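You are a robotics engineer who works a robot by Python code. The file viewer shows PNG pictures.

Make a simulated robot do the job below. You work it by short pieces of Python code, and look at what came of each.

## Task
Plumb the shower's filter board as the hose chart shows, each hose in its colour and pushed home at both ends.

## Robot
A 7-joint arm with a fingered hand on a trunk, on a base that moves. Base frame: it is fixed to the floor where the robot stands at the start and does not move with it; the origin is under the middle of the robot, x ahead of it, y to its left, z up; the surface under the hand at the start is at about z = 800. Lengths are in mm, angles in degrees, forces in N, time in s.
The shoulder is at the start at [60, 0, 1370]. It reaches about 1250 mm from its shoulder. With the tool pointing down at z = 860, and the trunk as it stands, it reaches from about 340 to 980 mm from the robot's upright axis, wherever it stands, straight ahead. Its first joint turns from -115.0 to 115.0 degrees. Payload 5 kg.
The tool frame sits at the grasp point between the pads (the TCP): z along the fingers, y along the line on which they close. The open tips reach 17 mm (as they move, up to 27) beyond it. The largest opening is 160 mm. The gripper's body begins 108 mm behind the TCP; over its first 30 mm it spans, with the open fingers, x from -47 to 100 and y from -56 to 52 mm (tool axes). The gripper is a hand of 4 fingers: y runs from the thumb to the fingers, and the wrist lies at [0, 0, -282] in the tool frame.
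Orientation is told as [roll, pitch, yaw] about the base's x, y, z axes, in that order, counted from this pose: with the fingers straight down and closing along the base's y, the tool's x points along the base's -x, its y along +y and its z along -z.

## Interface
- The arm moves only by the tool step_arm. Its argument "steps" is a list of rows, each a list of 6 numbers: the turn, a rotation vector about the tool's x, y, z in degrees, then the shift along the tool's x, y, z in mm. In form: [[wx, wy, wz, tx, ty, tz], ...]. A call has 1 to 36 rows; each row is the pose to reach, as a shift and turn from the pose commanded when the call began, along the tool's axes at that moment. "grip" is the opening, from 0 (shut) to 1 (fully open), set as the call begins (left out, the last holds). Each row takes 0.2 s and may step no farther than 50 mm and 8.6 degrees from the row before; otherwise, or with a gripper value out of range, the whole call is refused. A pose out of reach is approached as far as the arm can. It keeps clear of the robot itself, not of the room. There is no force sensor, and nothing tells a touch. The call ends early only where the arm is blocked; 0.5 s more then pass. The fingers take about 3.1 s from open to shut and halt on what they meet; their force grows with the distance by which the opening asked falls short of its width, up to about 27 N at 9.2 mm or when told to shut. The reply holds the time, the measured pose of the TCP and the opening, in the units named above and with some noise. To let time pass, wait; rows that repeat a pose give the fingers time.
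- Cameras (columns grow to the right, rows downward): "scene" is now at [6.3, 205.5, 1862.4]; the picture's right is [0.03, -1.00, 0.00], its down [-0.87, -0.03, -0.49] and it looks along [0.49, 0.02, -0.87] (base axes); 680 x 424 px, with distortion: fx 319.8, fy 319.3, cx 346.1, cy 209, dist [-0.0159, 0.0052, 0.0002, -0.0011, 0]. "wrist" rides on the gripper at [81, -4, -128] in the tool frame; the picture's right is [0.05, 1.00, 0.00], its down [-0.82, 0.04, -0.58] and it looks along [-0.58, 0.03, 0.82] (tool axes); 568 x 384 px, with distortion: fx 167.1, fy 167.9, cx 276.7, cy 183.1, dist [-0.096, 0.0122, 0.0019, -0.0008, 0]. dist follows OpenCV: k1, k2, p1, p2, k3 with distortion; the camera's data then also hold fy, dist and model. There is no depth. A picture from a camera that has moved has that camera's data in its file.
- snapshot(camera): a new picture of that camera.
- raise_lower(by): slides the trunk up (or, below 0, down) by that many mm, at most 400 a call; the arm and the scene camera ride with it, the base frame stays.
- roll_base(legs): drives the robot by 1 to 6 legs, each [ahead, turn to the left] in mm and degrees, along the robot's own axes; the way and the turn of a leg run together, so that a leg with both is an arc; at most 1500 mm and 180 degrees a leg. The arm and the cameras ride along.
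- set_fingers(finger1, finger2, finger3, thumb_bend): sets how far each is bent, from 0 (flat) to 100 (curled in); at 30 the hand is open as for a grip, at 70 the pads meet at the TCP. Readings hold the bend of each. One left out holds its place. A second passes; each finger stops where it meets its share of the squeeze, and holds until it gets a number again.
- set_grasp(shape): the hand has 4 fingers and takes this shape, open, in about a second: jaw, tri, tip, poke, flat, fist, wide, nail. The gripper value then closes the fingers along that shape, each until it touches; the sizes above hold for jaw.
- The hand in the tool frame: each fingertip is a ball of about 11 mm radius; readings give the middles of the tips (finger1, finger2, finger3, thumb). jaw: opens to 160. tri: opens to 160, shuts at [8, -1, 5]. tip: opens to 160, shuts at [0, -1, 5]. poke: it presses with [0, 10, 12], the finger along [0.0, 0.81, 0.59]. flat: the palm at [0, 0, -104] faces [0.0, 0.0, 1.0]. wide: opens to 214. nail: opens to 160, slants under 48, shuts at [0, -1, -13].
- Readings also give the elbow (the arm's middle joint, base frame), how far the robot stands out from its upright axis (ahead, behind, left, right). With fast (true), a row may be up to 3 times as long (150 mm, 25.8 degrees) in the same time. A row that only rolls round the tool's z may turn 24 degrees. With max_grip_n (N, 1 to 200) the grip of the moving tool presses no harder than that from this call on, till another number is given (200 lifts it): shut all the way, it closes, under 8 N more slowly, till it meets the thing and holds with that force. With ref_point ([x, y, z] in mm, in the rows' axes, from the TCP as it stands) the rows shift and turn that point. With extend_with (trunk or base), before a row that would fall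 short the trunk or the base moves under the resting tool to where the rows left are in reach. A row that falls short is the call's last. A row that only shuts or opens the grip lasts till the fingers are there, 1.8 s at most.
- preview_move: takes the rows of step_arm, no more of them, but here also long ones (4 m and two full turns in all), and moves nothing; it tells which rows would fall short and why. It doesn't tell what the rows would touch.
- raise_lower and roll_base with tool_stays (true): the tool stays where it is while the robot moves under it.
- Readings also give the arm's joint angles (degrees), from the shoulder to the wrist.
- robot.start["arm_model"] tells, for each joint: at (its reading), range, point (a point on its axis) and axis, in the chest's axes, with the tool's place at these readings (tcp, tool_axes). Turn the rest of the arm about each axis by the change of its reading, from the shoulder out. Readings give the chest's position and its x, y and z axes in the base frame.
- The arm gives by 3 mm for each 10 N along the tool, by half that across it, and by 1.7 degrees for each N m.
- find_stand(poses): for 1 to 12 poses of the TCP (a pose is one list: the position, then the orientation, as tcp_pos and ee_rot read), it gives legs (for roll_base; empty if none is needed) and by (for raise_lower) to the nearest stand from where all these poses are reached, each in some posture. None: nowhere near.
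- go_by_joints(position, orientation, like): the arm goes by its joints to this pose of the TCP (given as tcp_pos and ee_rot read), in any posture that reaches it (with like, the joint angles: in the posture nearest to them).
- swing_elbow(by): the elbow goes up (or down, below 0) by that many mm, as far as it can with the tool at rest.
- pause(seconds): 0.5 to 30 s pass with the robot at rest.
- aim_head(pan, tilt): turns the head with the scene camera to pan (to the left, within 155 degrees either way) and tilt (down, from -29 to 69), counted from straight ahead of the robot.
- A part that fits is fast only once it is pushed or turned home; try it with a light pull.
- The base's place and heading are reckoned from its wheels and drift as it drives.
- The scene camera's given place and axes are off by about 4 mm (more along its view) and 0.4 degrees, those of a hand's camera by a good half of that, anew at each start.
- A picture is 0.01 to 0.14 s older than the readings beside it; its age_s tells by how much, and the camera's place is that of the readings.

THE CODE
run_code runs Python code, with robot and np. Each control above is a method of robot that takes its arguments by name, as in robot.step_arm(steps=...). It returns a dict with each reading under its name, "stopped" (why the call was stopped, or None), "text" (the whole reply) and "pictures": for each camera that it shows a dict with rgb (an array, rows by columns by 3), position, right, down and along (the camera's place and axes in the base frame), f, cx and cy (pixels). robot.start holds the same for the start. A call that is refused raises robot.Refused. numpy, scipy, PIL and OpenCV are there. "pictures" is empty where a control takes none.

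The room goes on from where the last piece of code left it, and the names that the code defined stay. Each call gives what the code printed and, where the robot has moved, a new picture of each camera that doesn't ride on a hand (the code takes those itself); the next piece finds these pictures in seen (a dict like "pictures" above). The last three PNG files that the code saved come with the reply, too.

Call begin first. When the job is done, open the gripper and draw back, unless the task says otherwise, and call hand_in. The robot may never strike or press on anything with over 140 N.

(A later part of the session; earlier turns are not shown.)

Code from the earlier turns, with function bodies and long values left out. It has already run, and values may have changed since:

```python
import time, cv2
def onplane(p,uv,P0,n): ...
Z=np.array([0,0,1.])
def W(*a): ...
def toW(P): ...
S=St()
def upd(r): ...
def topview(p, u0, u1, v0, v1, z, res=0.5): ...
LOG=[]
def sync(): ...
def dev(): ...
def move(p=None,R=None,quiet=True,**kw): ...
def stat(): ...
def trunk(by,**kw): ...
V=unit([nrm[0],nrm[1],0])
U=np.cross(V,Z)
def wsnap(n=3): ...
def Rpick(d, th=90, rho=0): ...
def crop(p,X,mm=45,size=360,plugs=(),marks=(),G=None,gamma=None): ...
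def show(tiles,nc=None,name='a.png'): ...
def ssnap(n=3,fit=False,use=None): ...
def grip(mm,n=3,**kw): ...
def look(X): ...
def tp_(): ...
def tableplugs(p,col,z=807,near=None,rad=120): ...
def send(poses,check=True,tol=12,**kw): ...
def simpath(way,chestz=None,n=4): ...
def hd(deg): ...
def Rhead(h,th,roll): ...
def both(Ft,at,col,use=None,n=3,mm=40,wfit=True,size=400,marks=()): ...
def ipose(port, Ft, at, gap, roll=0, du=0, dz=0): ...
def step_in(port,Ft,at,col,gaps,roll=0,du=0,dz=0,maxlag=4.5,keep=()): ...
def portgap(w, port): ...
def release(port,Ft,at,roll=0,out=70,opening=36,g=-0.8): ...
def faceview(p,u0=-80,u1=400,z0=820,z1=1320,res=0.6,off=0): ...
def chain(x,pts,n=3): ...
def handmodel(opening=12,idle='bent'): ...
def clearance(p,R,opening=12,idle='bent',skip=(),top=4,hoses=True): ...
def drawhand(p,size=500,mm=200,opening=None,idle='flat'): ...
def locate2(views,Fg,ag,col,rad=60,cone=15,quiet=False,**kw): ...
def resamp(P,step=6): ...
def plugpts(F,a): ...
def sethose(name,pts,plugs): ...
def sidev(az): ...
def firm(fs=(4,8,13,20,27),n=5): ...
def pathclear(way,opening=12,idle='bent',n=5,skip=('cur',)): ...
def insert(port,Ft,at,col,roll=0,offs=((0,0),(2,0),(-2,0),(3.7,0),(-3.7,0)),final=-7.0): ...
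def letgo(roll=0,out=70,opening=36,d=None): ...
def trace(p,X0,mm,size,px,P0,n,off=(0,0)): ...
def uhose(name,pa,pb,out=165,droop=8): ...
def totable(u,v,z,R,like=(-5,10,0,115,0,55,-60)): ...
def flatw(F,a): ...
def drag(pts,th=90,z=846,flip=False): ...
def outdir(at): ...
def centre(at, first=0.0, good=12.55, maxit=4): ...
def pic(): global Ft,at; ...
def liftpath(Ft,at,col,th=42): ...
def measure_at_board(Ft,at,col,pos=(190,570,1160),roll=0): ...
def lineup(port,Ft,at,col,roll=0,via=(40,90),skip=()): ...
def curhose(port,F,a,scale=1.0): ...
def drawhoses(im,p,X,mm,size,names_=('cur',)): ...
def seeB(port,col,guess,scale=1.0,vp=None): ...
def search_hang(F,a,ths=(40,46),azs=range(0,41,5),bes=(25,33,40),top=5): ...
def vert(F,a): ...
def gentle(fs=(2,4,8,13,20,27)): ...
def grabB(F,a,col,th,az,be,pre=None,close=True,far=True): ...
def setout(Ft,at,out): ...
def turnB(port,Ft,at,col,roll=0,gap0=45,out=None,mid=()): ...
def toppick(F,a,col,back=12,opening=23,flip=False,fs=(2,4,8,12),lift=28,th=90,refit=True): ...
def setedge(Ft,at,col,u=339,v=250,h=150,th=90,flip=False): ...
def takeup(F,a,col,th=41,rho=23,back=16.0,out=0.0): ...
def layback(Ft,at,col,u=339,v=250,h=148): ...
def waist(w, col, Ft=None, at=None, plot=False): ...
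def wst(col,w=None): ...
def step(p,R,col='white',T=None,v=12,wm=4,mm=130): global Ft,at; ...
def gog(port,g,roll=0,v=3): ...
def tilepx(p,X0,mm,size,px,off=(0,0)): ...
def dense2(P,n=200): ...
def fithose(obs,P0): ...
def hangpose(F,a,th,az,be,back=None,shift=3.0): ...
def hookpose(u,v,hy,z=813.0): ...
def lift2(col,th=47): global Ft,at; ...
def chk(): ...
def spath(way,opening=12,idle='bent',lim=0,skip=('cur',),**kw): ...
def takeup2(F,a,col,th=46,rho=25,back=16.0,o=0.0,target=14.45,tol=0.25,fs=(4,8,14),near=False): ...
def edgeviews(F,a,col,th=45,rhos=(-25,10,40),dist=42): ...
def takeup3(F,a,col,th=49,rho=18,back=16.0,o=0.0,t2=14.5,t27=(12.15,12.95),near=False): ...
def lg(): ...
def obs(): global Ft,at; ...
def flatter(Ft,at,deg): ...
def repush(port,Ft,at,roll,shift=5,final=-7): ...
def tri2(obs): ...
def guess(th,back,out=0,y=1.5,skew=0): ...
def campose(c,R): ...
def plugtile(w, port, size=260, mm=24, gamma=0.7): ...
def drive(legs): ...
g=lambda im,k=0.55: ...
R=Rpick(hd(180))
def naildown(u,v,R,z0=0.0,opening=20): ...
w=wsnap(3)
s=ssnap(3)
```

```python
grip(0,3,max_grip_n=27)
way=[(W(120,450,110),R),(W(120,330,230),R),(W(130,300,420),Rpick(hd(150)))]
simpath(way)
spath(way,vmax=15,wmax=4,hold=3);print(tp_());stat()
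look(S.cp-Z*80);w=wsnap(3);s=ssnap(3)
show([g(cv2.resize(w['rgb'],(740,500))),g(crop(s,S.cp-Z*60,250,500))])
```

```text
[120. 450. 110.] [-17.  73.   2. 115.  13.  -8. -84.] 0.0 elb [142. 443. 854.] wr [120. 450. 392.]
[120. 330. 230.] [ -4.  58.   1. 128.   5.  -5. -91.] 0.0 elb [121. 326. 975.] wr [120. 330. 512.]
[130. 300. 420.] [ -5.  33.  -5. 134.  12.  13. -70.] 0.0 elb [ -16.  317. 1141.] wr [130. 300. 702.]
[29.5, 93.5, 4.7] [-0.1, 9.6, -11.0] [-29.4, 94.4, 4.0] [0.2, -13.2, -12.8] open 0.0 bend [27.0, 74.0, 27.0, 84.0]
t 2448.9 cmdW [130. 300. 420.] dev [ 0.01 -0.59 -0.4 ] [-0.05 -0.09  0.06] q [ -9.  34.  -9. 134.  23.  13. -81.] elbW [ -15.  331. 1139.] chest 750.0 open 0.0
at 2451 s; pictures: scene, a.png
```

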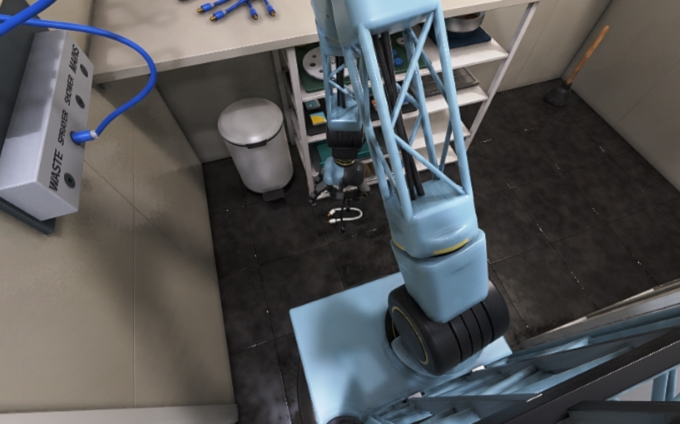

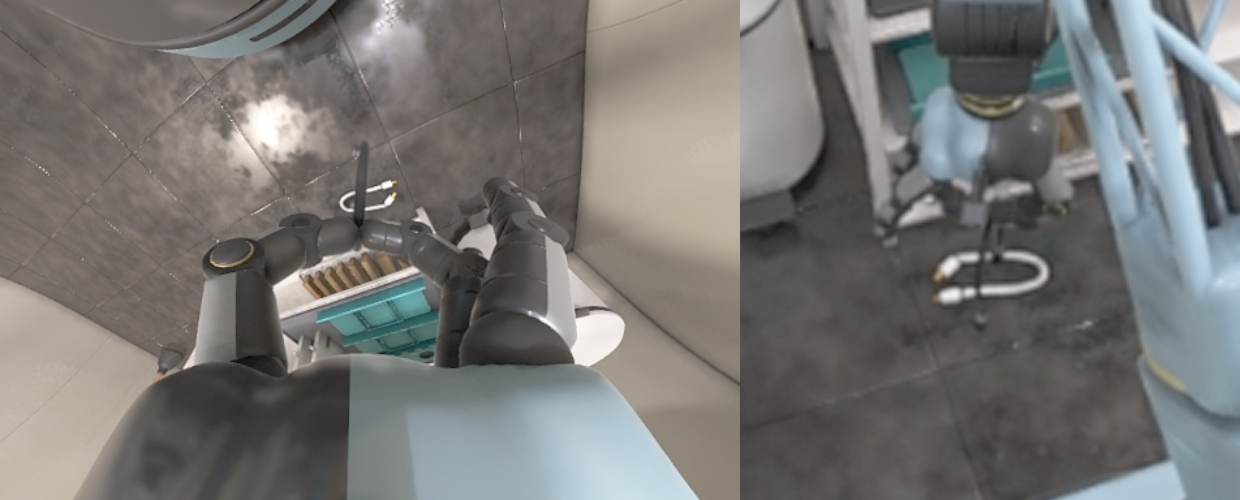

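```python
trunk(250)
way=[(W(150,270,880),Rpick(hd(110))),(W(200,230,1085),Rpick(hd(50)))]
simpath(way);spath(way,vmax=16,wmax=4,hold=2);print(tp_());stat()
w=wsnap(2)
drive([[130,0]]);print(tp_());stat()
look(S.cp-Z*100);s=ssnap(2)
show([g(cv2.resize(w['rgb'],(740,500))),g(crop(s,S.cp-Z*100,250,500),0.8)])
```

```text
[150. 270. 880.] [-11.  11. -15. 128.   4.  41. -27.] 0.0 elb [-185.  307. 1479.] wr [ 150.  270. 1162.]
[ 200.  230. 1085.] [ -8.   4. -16. 107.   1.  69.  32.] 0.0 elb [-241.  292. 1492.] wr [ 200.  230. 1367.]
[29.5, 93.5, 4.7] [-0.1, 9.6, -11.0] [-29.4, 94.4, 4.0] [0.2, -13.2, -12.8] open 0.0 bend [27.0, 74.0, 27.0, 84.0]
t 2464.1 cmdW [ 200.  230. 1085.] dev [-0.02 -0.46 -0.4 ] [-0.15  0.13  0.16] q [-27.   6. -37. 107.   4.  69.  30.] elbW [-235.  306. 1495.] chest 999.1 open 0.0
base [-253.2  290.3] 0.6 []
[29.5, 93.5, 4.7] [-0.1, 9.6, -11.0] [-29.4, 94.4, 4.0] [0.2, -13.2, -12.8] open 0.0 bend [27.0, 74.0, 27.0, 84.0]
t 2465.9 cmdW [ 330.68  231.4  1084.6 ] dev [0. 0. 0.] [0. 0. 0.] q [-27.   6. -37. 107.   4.  69.  30.] elbW [-110.  306. 1492.] chest 999.5 open 0.0
at 2467 s; pictures: scene, a.png
```

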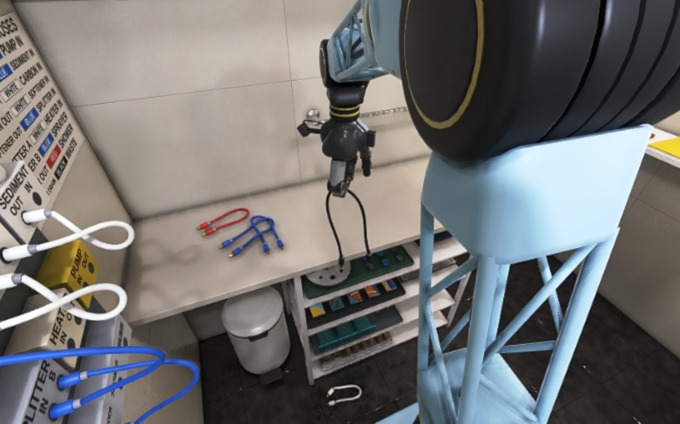

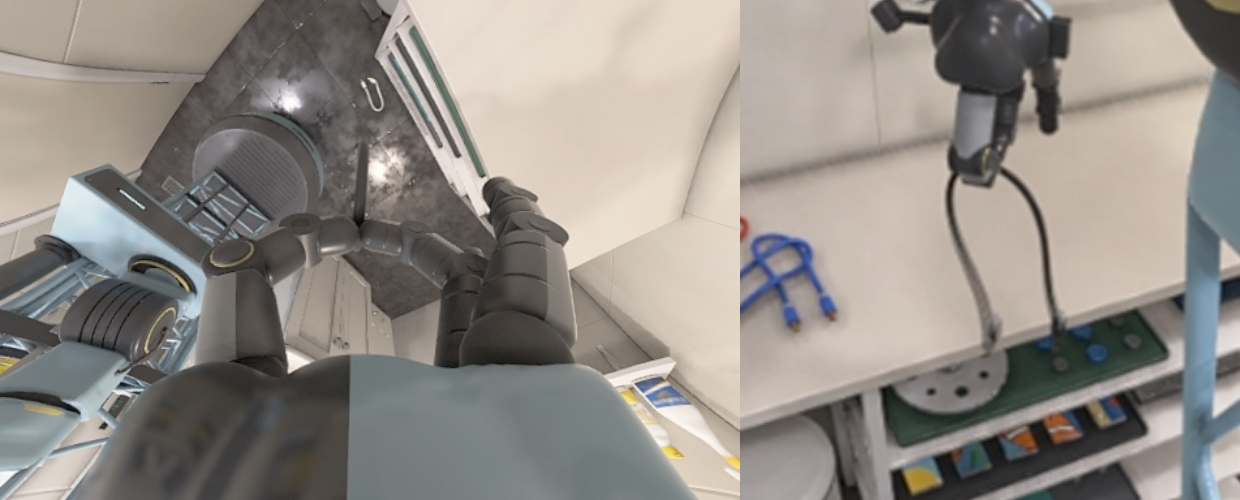

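```python
print([toW(onplane(s,uv,S.cp,S.cR[:,1])).round() for uv in((342,267),(368,263))])
R=Rpick(hd(15))
way=[(W(340,225,1110),Rpick(hd(40))),(W(520,130,1100),R),(W(525,110,1040),R),(W(545,30,970),R),(W(565,-50,890),R),(W(580,-110,830),R)]
simpath(way);print(pathclear(way))
spath(way[:2],vmax=14,wmax=3,hold=6)
spath(way[2:],vmax=10,hold=2);print(tp_())
look(W(550,0,800));s=ssnap(2);w=wsnap(2)
show([g(cv2.resize(w['rgb'],(740,500)),0.8),g(crop(s,W(550,20,800),250,500),0.8)])
```

```text
[array([333., 235., 808.]), array([285., 177., 851.])]
[ 340.  225. 1110.] [-27.   6. -37. 103.   4.  72.  39.] 0.0 elb [-104.  308. 1492.] wr [ 340.  225. 1392.]
[ 520.  130. 1100.] [-10.  32. -38.  73.  19.  82.  49.] 0.0 elb [  98.  318. 1407.] wr [ 520.  130. 1382.]
[ 525.  110. 1040.] [ -8.  34. -37.  76.  21.  76.  47.] 0.0 elb [ 116.  314. 1393.] wr [ 525.  110. 1322.]
[545.  30. 970.] [ -1.  42. -37.  73.  25.  73.  40.] 0.0 elb [ 166.  277. 1349.] wr [ 545.   30. 1252.]
[565. -50. 890.] [  6.  51. -37.  67.  29.  71.  34.] 0.0 elb [ 212.  227. 1286.] wr [ 565.  -50. 1172.]
[ 580. -110.  830.] [ 12.  59. -36.  59.  32.  71.  32.] 0.0 elb [ 239.  181. 1227.] wr [ 580. -110. 1112.]
('f2/counter', 12)
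[29.5, 93.5, 4.7] [-0.1, 9.6, -11.0] [-29.4, 94.4, 4.0] [0.6, -13.2, -12.4] open 0.0 bend [27.0, 74.0, 27.0, 84.0]
at 2486 s; pictures: scene, a.png
```

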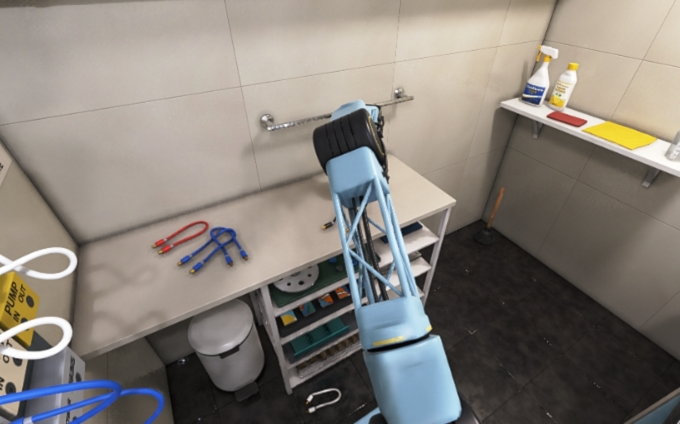

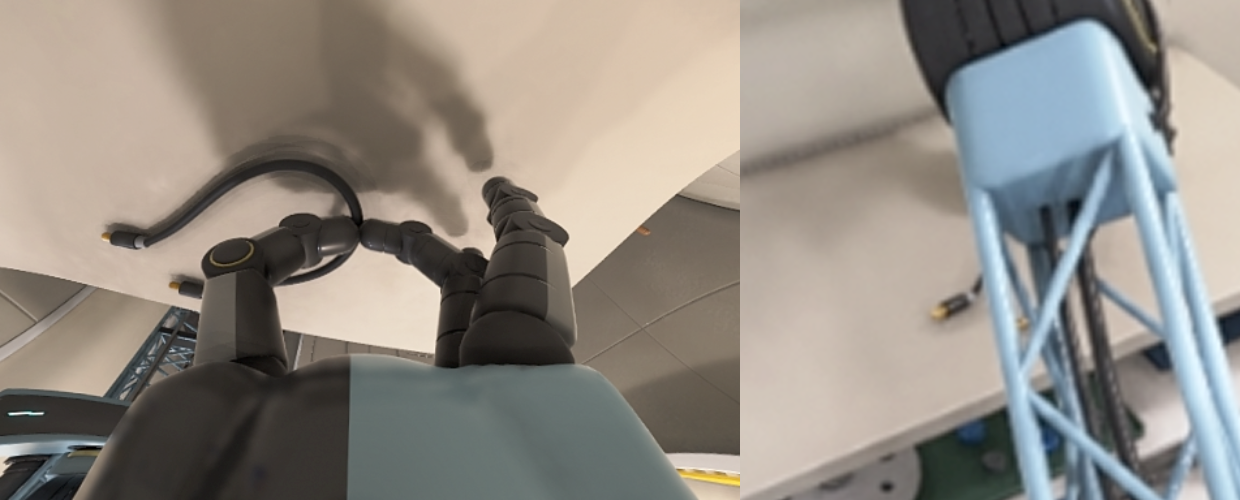

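```python
move(W(580,-115,819),R,vmax=5);grip(70,7,max_grip_n=200);move(S.cp+Z*60,None,vmax=12)
spath([(W(530,10,920),Rpick(hd(60)))],70,'flat',wmax=6);w=wsnap(2);T=[topview(w,400,700,-160,200,805,0.7)]
spath([(W(330,220,950),Rpick(hd(90)))],70,'flat',wmax=6)
drive([[-130,0]])
totable(170,270,900,Rpick(hd(90)),like=(0,10,0,125,0,45,0))
trunk(-250);sync()
R=Rpick(hd(110))
spath([(W(200,270,400),R),(W(250,240,110),R)],70,'flat',vmax=35);grip(160,8);stat()
w=wsnap(4);T.append(g(topview(w,150,450,100,400,6,0.7)))
show([T[0][:428],T[1][:428]] if T[0].shape[1]==T[1].shape[1] else [cv2.resize(t,(500,428)) for t in T])
```

```text
base [-382.9  291.2] 0.7 []
Traceback (most recent call last):
  File "code199", line 8, in <module>
    spath([(W(200,270,400),R),(W(250,240,110),R)],70,'flat',vmax=35);grip(160,8);stat()
    ~~~~~^^^^^^^^^^^^^^^^^^^^^^^^^^^^^^^^^^^^^^^^^^^^^^^^^^^^^^^^^^^
  File "code150", line 9, in spath
    if worst[1]<lim: raise Halt('too close %s'%(worst,))
                     ^^^^^^^^^^^^^^^^^^^^^^^^^^^^^^^^^^^
Halt: too close ('f3/rack', -10)
at 2504 s; pictures: scene
```

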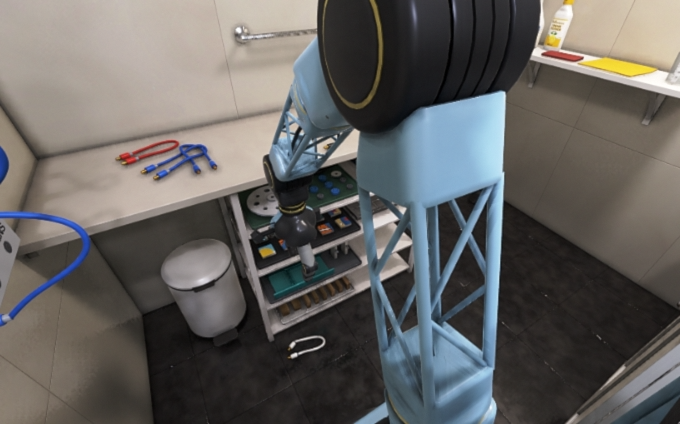

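```python
R=Rpick(hd(180))
spath([(W(180,260,450),Rpick(hd(150))),(W(270,230,250),R),(W(285,230,90),R)],70,'flat',vmax=30,wmax=6);grip(160,8);stat()
w=wsnap(4);T=[T[0],g(topview(w,150,450,60,420,6,0.7))]
show([cv2.resize(t,(514,428)) for t in T])
```

```text
t 2513.2 cmdW [285. 230.  90.] dev [-3.09  0.48 -1.8 ] [0.2  0.5  0.06] q [ 11.  78.   6.  94. -32.  11. -67.] elbW [167. 202. 816.] chest 750.8 open 159.0
at 2513 s; pictures: scene, a.png
```

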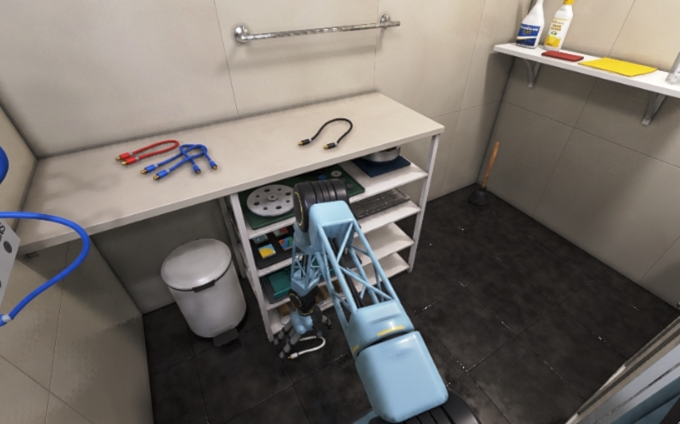

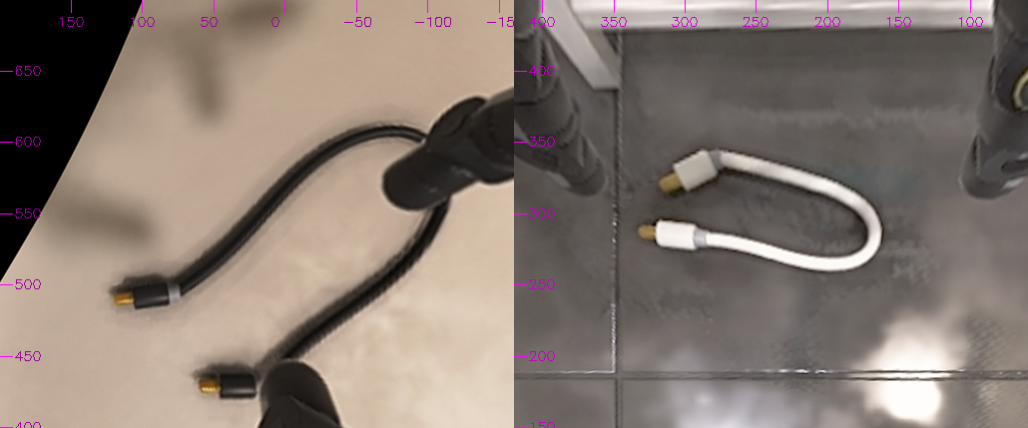

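```python
grip(70,1,max_grip_n=200);spath([(W(286,165,55),R)],70,'flat',vmax=15,hold=5);stat()
w=wsnap(4)
show([g(topview(w,220,380,100,340,5,0.3))])
```

```text
t 2518.1 cmdW [286. 165.  55.] dev [-3.51  1.6  -1.3 ] [0.2  0.5  0.06] q [ 18.  82.   7.  89. -35.  12. -72.] elbW [157. 148. 781.] chest 750.8 open 70.0
at 2518 s; pictures: scene, a.png
```

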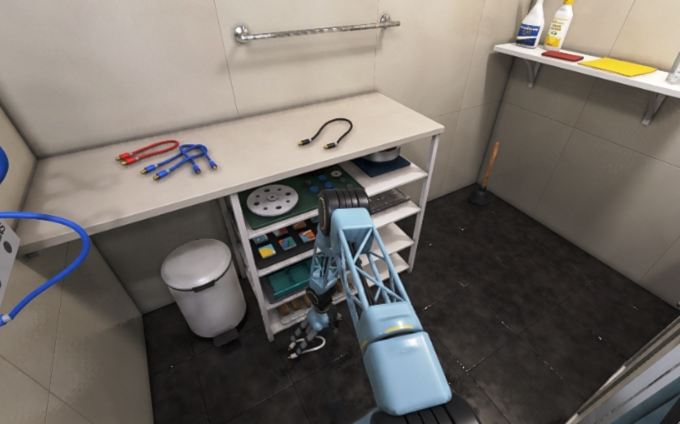

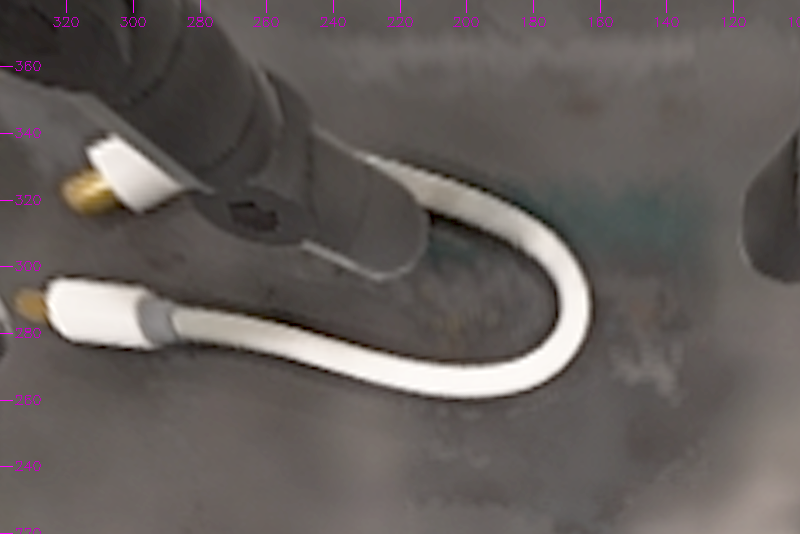

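```python
S.cp=S.cp+W(-3.3,1.0,-1.5);LOG.clear()
naildown(289,168.5,R)
grip(0,8,max_grip_n=5);print(tp_());firm((10,20),3)
move(S.cp+Z*25,None,vmax=6);print(tp_())
w=wsnap(3);T=[crop(w,S.cp,70,400,gamma=0.6)]
spath([(W(250,150,70),R),(W(200,170,200),R)],vmax=10,hold=3);print(tp_())
w=wsnap(3);look(S.cp-Z*60);s=ssnap(2)
show(T+[g(cv2.resize(w['rgb'],(592,400))),g(crop(s,S.cp-Z*40,220,400))[:, :400]][:1] if False else [T[0],g(cv2.resize(w['rgb'],(592,400)))[:,96:496],g(crop(s,S.cp-Z*40,220,400))])
```

```text
8 1.4 ; 3 0.8 ; 0.5 2.9 ; 
[30.1, 110.6, -2.3] [0.1, 11.1, -11.0] [-30.2, 125.8, -16.3] [0.6, -12.5, -12.7] open 0.1 bend [15.0, 74.0, 0.0, 85.0]
open [0.1, 0.1]
[29.1, 95.1, 3.9] [0.1, 9.5, -10.3] [-30.6, 95.3, 3.8] [0.6, -12.5, -12.7] open 0.1 bend [27.0, 74.0, 27.0, 85.0]
[29.1, 95.1, 3.9] [0.1, 9.5, -10.3] [-29.6, 93.9, 5.4] [0.6, -12.5, -12.7] open 0.1 bend [27.0, 74.0, 27.0, 85.0]
at 2542 s; pictures: scene, a.png
```

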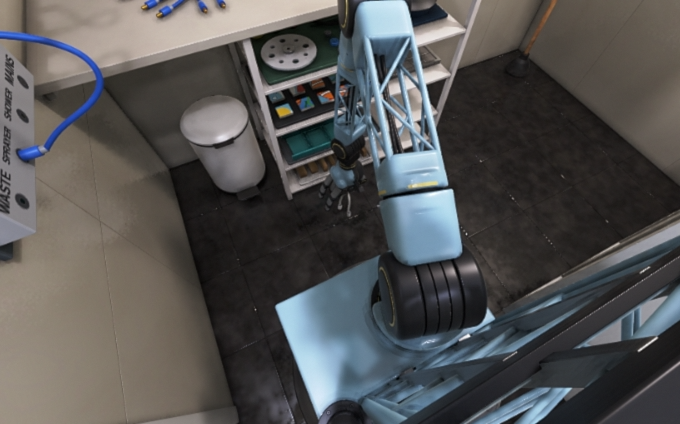

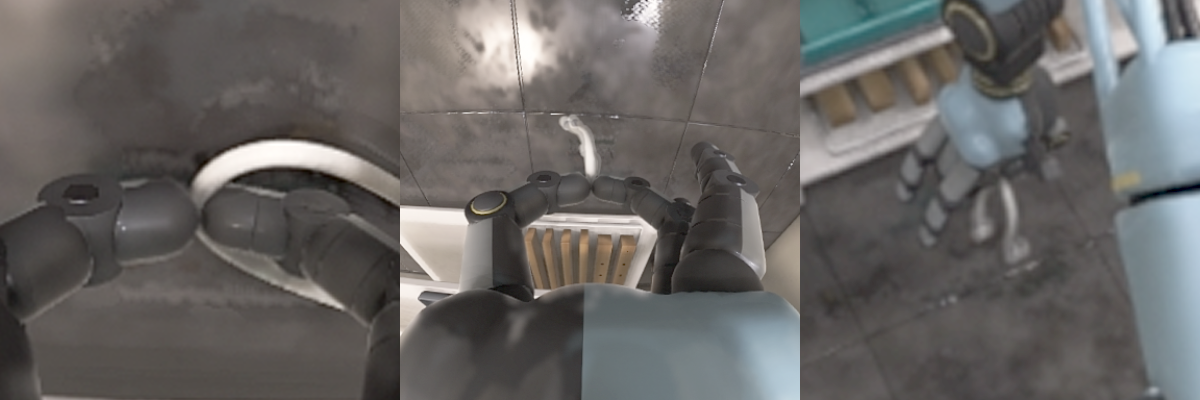

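```python
grip(0,3,max_grip_n=27)
spath([(W(170,230,450),R)],vmax=16,hold=2);print(tp_())
trunk(250)
spath([(W(190,260,1030),R)],vmax=16,hold=2);print(tp_());stat()
drive([[130,0]])
R=Rpick(hd(195))
way=[(W(540,310,1030),R),(W(540,305,975),R),(W(553,250,920),R),(W(567,195,865),R),(W(577,160,830),R)]
simpath(way);print(pathclear(way))
spath(way[:1],vmax=14,wmax=3,hold=6);print(tp_())
spath(way[1:],vmax=9,hold=2);print(tp_())
look(W(550,200,800));s=ssnap(2);w=wsnap(2)
show([g(cv2.resize(w['rgb'],(740,500)),0.8),g(crop(s,W(550,200,800),250,500),0.8)])
```

```text
[29.1, 95.1, 3.9] [0.1, 9.5, -10.3] [-29.6, 93.9, 5.4] [0.6, -12.5, -12.7] open 0.1 bend [27.0, 74.0, 27.0, 85.0]
[29.1, 95.1, 3.9] [0.1, 9.5, -10.3] [-29.6, 93.9, 5.4] [0.6, -12.5, -12.7] open 0.1 bend [27.0, 74.0, 27.0, 85.0]
t 2558.4 cmdW [ 190.  260. 1030.] dev [ 1.74 -2.67  0.5 ] [0.1  0.2  0.06] q [ 26.   6.  23. 113.  -2.  62. -91.] elbW [-233.  264. 1491.] chest 999.9 open 0.1
base [-251.6  295.6] 0.8 []
[ 540.  310. 1030.] [ 15.  31.  23.  79. -12.  73. -95.] 0.0 elb [  93.  239. 1409.] wr [ 540.  310. 1312.]
[540. 305. 975.] [ 15.  33.  23.  83. -13.  67. -94.] 0.0 elb [ 105.  233. 1399.] wr [ 540.  305. 1257.]
[553. 250. 920.] [ 19.  37.  23.  84. -15.  63. -97.] 0.0 elb [ 127.  205. 1377.] wr [ 553.  250. 1202.]
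[567. 195. 865.] [  23.   42.   23.   82.  -17.   59. -100.] 0.0 elb [ 150.  174. 1347.] wr [ 567.  195. 1147.]
[577. 160. 830.] [  25.   45.   23.   81.  -19.   58. -102.] 0.0 elb [ 165.  154. 1323.] wr [ 577.  160. 1112.]
('f2/counter', 12)
[29.1, 95.1, 3.9] [0.1, 9.5, -10.3] [-29.6, 93.9, 5.4] [0.6, -12.5, -12.7] open 0.1 bend [27.0, 74.0, 27.0, 85.0]
[29.1, 95.1, 3.9] [0.1, 9.5, -10.3] [-29.6, 93.9, 5.4] [0.6, -12.5, -12.7] open 0.1 bend [27.0, 74.0, 27.0, 85.0]
at 2575 s; pictures: scene, a.png
```

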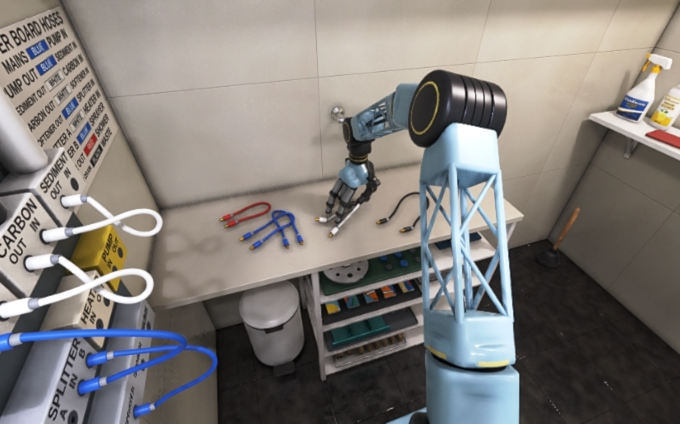

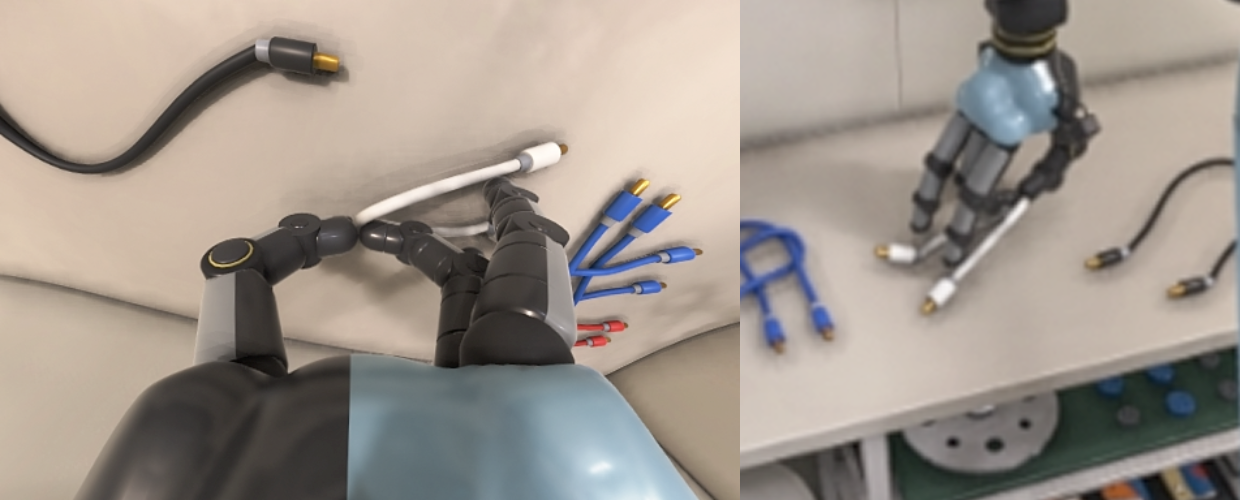

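```python
move(W(578,158,822),R,vmax=5);grip(70,7,max_grip_n=200);move(S.cp+Z*70,None,vmax=12)
spath([(W(560,420,885),Rpick(hd(180)))],70,'flat',wmax=6);grip(160,8);stat()
look(W(550,400,800));w=wsnap(4);s=ssnap(2)
show([topview(w,430,720,100,660,805,0.45)])
```

```text
t 2589.0 cmdW [560. 420. 885.] dev [ 0.46  1.47 -1.2 ] [-0.2  -0.2   0.16] q [  3.  40.  19.  82. -14.  60. -71.] elbW [ 157.  292. 1358.] chest 1000.2 open 159.3
at 2590 s; pictures: scene, a.png
```

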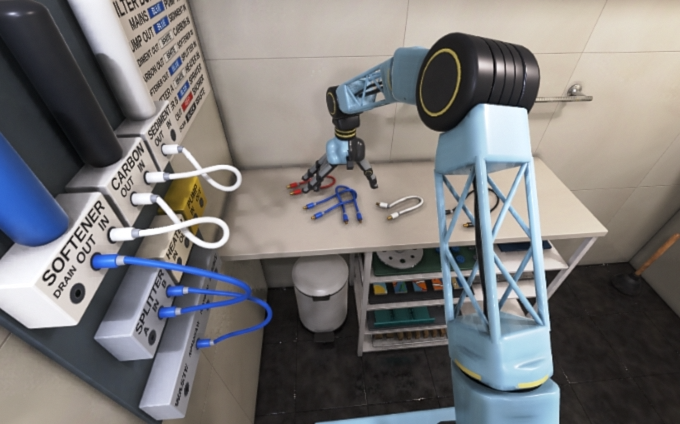

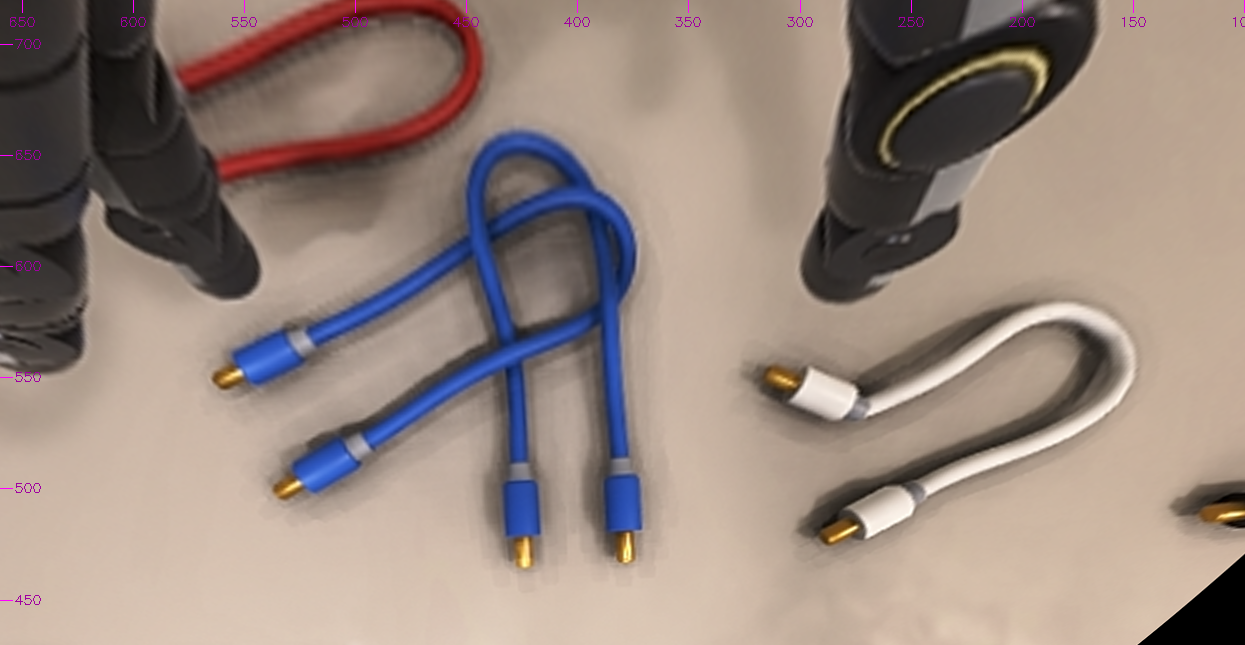

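```python
upd(robot.set_grasp(shape='tip'))
spath([(W(615,580,875),Rpick(hd(105)))],160,'flat',wmax=7);stat()
w=wsnap(3);L=tableplugs(w,'red')
for F,a,sc in L: print(toW(F),np.degrees(np.arctan2(a@V,a@U)),sc)
F,a=min(L,key=lambda x:x[0]@U)[:2]
Ft,at,t=toppick(F,a,'red',lift=22)
drag([(600,630,115),(560,668,130)],z=838)
move(W(555,672,820),None,vmax=4);grip(50,5,max_grip_n=200);move(S.cp+Z*60,None,vmax=12)
s=ssnap(2);show([t,crop(s,W(580,560,800),220,300)])
```

```text
t 2594.1 cmdW [615. 580. 875.] dev [ 0.81 -1.31 -0.9 ] [-0.17 -0.15 -0.24] q [-18.  50.   2.  61.  -2.  69.   6.] elbW [ 197.  425. 1284.] chest 1000.2 open 159.3
[668.73 606.35 807.  ] 112.85790956604862 0.9705589226023001
[630.07 592.34 807.  ] 108.8579095660486 0.9662998595284757
plug F [629.62 590.86 806.71] a [-0.333, 0.943, 0.014] [(60, 0.17)] sd [0.08 0.18 0.33 0.47 1.17]
dev [0.39 0.54 1.8 ]
open [12.6, 11.6, 11.6]
t 2610.7 F [13.1 -0.7  9.9] th 99.9 skew 0.6 tip [276.1 142.6] rear [273.5 179.7] gap 10.5
at 2622 s; pictures: scene, a.png
```

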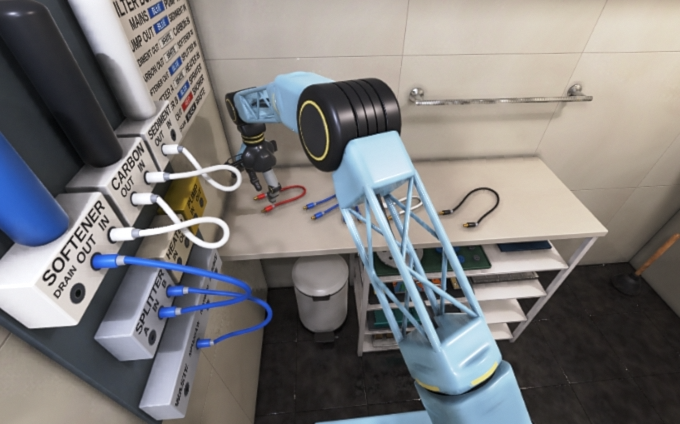

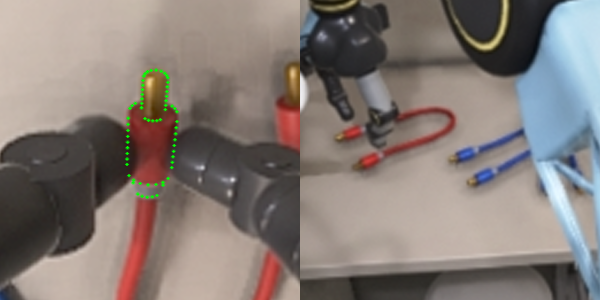

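```python
grip(160,1,max_grip_n=200)
spath([(W(600,560,880),Rpick(hd(150))),(W(640,420,860),Rpick(hd(180)))],160,'flat',wmax=7,hold=4);w1=wsnap(4)
spath([(W(640,420,860),Rpick(hd(90)))],160,'flat',wmax=7,hold=4);w2=wsnap(4);stat()
show([topview(w,560,690,360,480,z,0.25) for z in (808,) for w in (w1,w2)]+[topview(w,560,690,360,480,816,0.25) for w in (w1,w2)],2)
```

```text
t 2631.2 cmdW [640. 420. 860.] dev [ 0.89 -0.09  0.7 ] [0.3  0.   0.06] q [-8. 49. -1. 65.  1. 66.  8.] elbW [ 207.  356. 1294.] chest 1000.2 open 159.5
at 2631 s; pictures: scene, a.png
```

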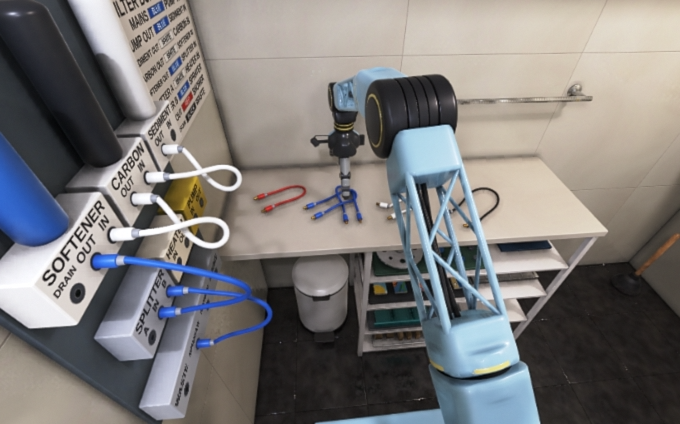

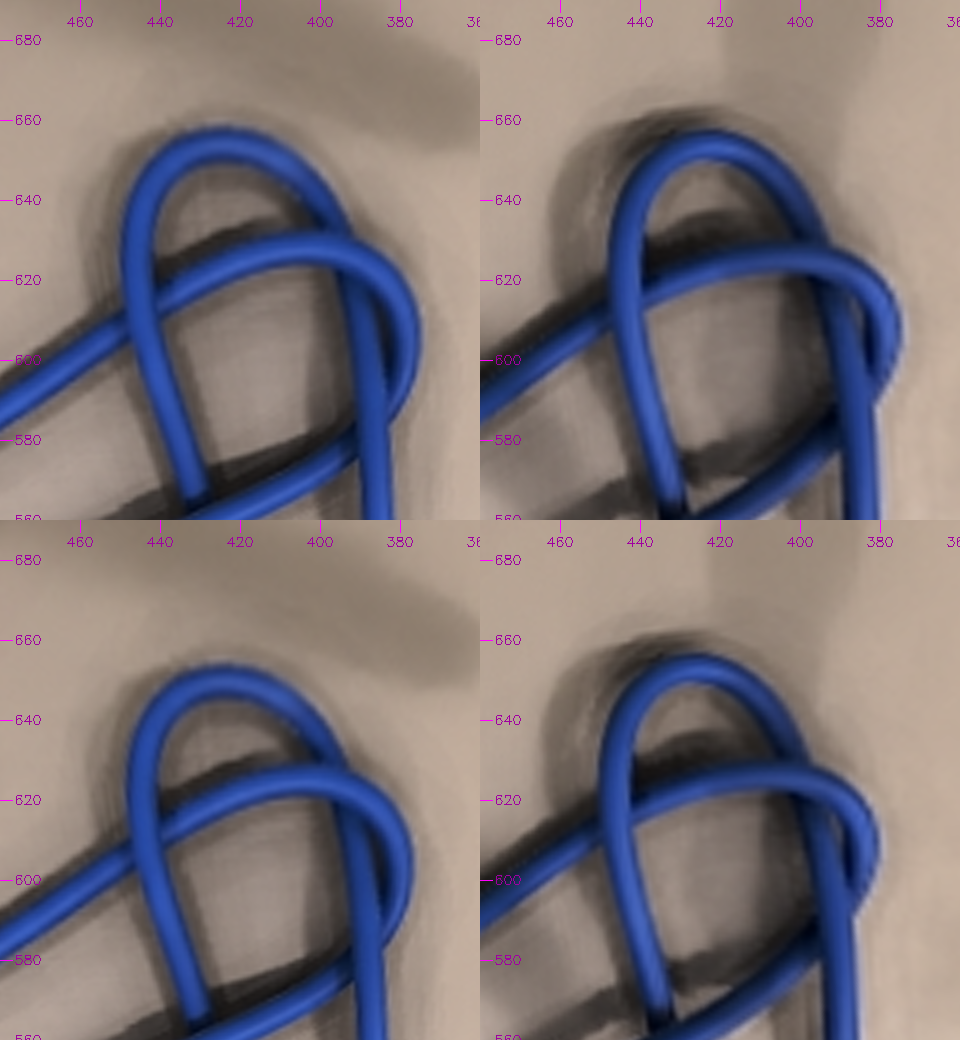

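```python
grip(100,1,max_grip_n=200)
spath([hookpose(638,425,90,850)],100,'flat',wmax=7,hold=4)
move(*hookpose(638,425,90,828),vmax=8,hold=1);move(*hookpose(638,425,90,813.5),vmax=3);print(toW(dev()[0]))
w=wsnap(2);T=[crop(w,W(620,425,807),90,400)]
spath([hookpose(690,427,90,813.5)],100,'flat',lim=-1,vmax=5)
move(S.cp+Z*50,None,vmax=8)
spath([(W(610,430,880),Rpick(hd(180)))],100,'flat');grip(160,4)
w=wsnap(3);show(T+[topview(w,470,730,320,600,807,0.65)])
```

```text
[ 0.62  0.51 -0.7 ]
at 2650 s; pictures: scene, a.png
```

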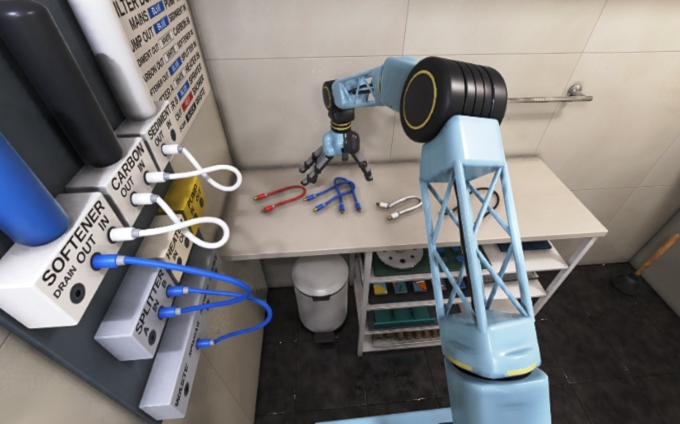

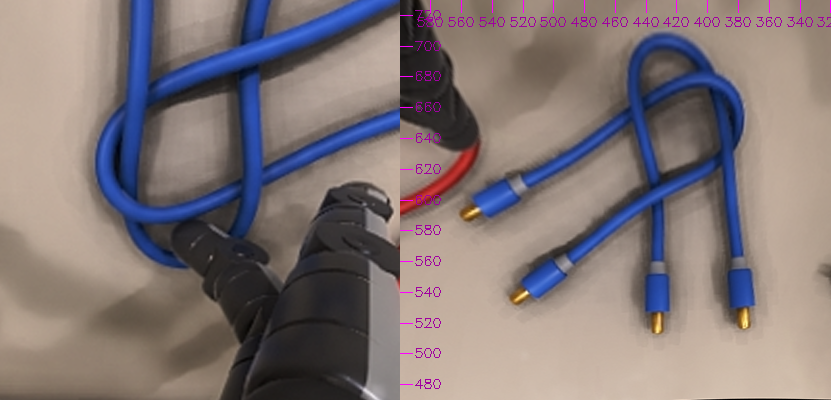

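```python
grip(100,1,max_grip_n=200)
spath([hookpose(645,415,90,850)],100,'flat',wmax=7,hold=4)
move(*hookpose(645,415,90,828),vmax=8,hold=1);move(*hookpose(645,415,90,813.5),vmax=3);print(toW(dev()[0]))
spath([hookpose(578,411,90,813.5)],100,'flat',lim=-1,vmax=6)
move(S.cp+W(6,0,0),None);move(S.cp+Z*50,None,vmax=8)
spath([(W(590,420,875),Rpick(hd(100)))],100,'flat',wmax=7);grip(160,4)
w=wsnap(3);show([topview(w,440,690,330,590,809,0.35)])
```

```text
[-0.6  0.4  1.1]
at 2669 s; pictures: scene, a.png
```

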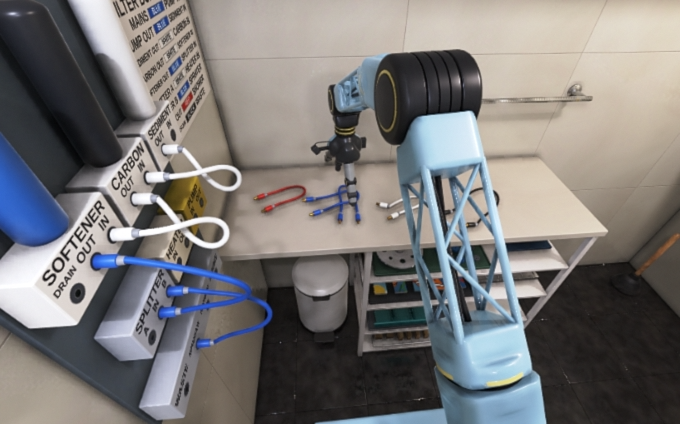

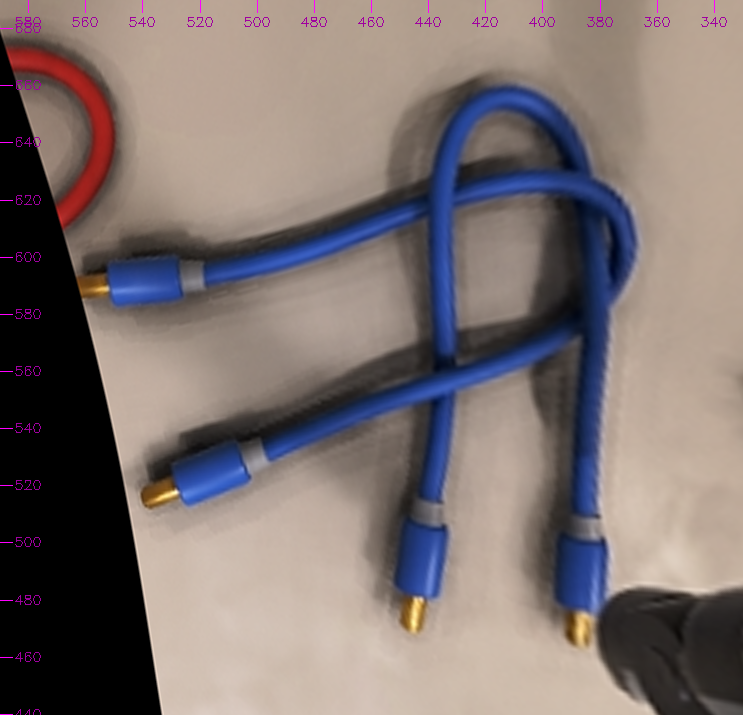

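```python
R=Rpick(hd(89))
def sp(op,u=641,v=411,z=813.5): return W(u,v,z)-R@np.array([0,op/2+10,6.3]),R
grip(27,12,max_grip_n=200);print(tp_())
spath([sp(27,z=850)],27,'flat',hold=2);move(*sp(27,z=828),vmax=8,hold=1);move(*sp(27),vmax=3);print(toW(dev()[0]))
T=[crop(wsnap(2),W(580,411,807),120,400)]
for op in (45,65,85,105,125,145,160):
    p,_=sp(op);send([(S.cp+(p-S.cp)*f,R) for f in (0.4,0.8,1,1)],grip=op/160);print(S.open,toW(dev()[0]).round(1),end=' ; ')
    if op in(105,160): T.append(crop(wsnap(2),W(560,411,807),140,400))
    if S.open<op-15: break
show(T)
```

```text
[29.9, 124.7, -15.1] [-0.6, 23.6, 5.1] [-29.9, 124.2, -14.8] [-0.2, -25.6, 4.5] open 27.3 bend [1.0, 63.0, 2.0, 63.0]
[ 1.23 -0.48  0.1 ]
44.3 [ 1.   1.7 -0.6] ; 73.0 [0.7 1.4 0.4] ; 88.0 [ 1.8  0.2 -0.9] ; 114.3 [ 0.3  1.2 -1.1] ; 124.5 [ 0.6 -0.3 -0.7] ; 145.6 [ 0.9  0.2 -0.4] ; 159.5 [-0.3  0.5  0.1] ;
at 2688 s; pictures: scene, a.png
```

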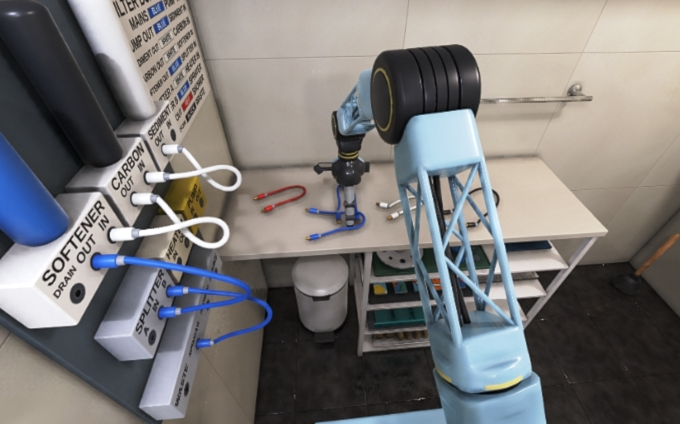

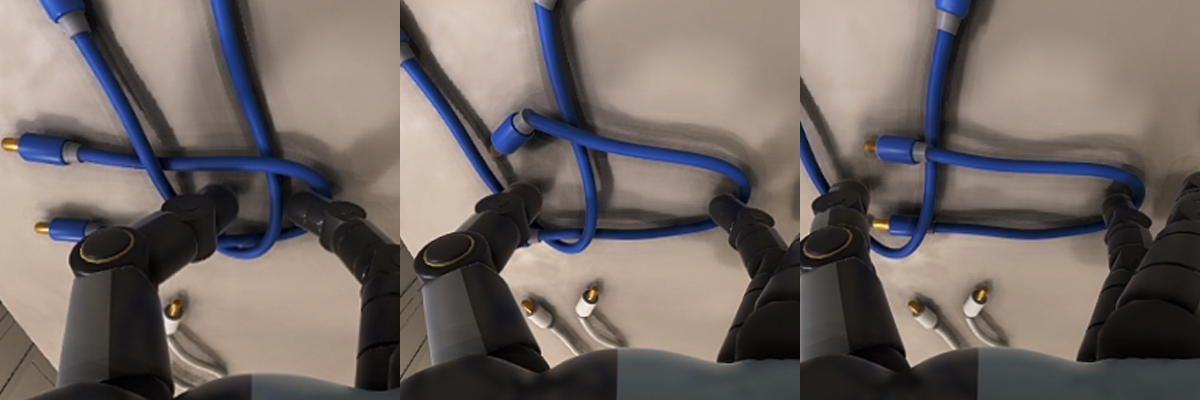

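```python
move(S.cp+Z*55,None,vmax=8)
w=wsnap(3);show([topview(w,380,690,330,590,809,0.45)])
```

```text
at 2692 s; pictures: scene, a.png
```

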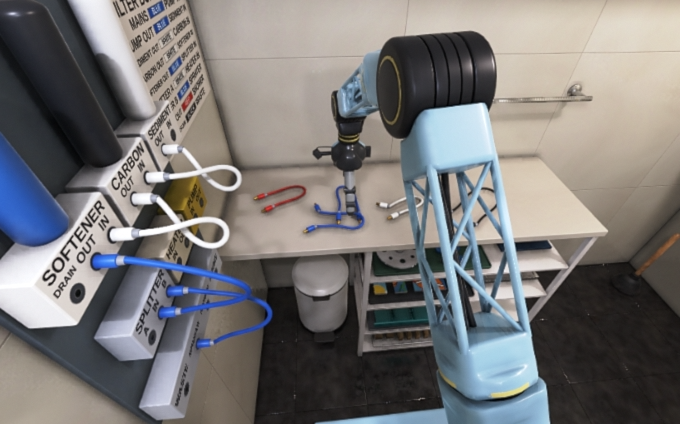

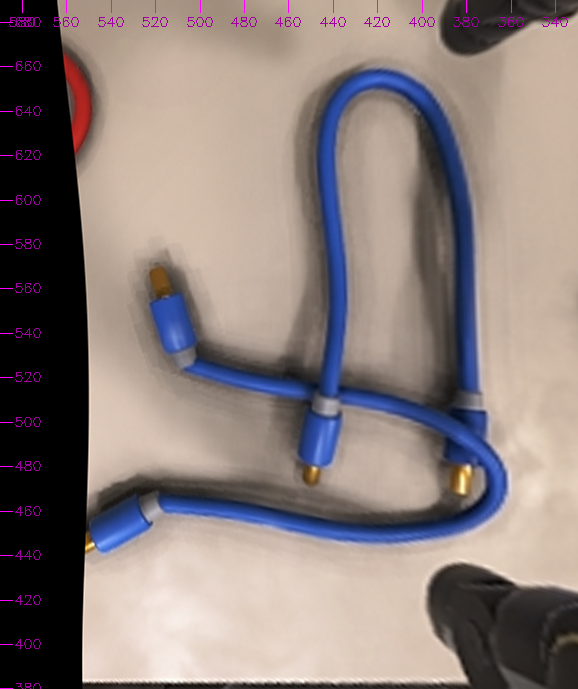

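```python
R=Rpick(hd(93))
def sp2(op,u=528,v=410,z=816): return W(u,v,z)-R@np.array([0,-op/2-12.5,3.8]),R
grip(86,8,max_grip_n=200)
spath([sp2(86,z=850)],86,'flat',hold=2);move(*sp2(86,z=830),vmax=8,hold=1);move(*sp2(86),vmax=3);print(toW(dev()[0]))
for op in (100,115,130,145,160):
    p,_=sp2(op);send([(S.cp+(p-S.cp)*f,R) for f in (0.4,0.8,1,1)],grip=op/160)
w=wsnap(2);T=[crop(w,W(580,411,807),150,480)]
move(S.cp+Z*55,None,vmax=8);spath([(W(590,440,890),R)],160,'flat')
w=wsnap(3);show(T+[topview(w,420,756,330,600,807,0.7)])
```

```text
[ 1.46 -0.75  0.2 ]
Traceback (most recent call last):
  File "code211", line 9, in <module>
    w=wsnap(3);show(T+[topview(w,420,756,330,600,807,0.7)])
               ~~~~^^^^^^^^^^^^^^^^^^^^^^^^^^^^^^^^^^^^^^^^
  File "code18", line 117, in show
    def show(tiles,nc=None,name='a.png'): Image.fromarray(grid(tiles,nc or len(tiles))).save(name)
                                                          ~~~~^^^^^^^^^^^^^^^^^^^^^^^^
  File "code14", line 50, in grid
    return np.vstack([np.hstack(tiles[i:i+nc]) for i in range(0,len(tiles),nc)])
                      ~~~~~~~~~^^^^^^^^^^^^^^^
ValueError: all the input array dimensions except for the concatenation axis must match exactly, but along dimension 0, the array at index 0 has size 480 and the array at index 1 has size 481
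at 2708 s; pictures: scene
```

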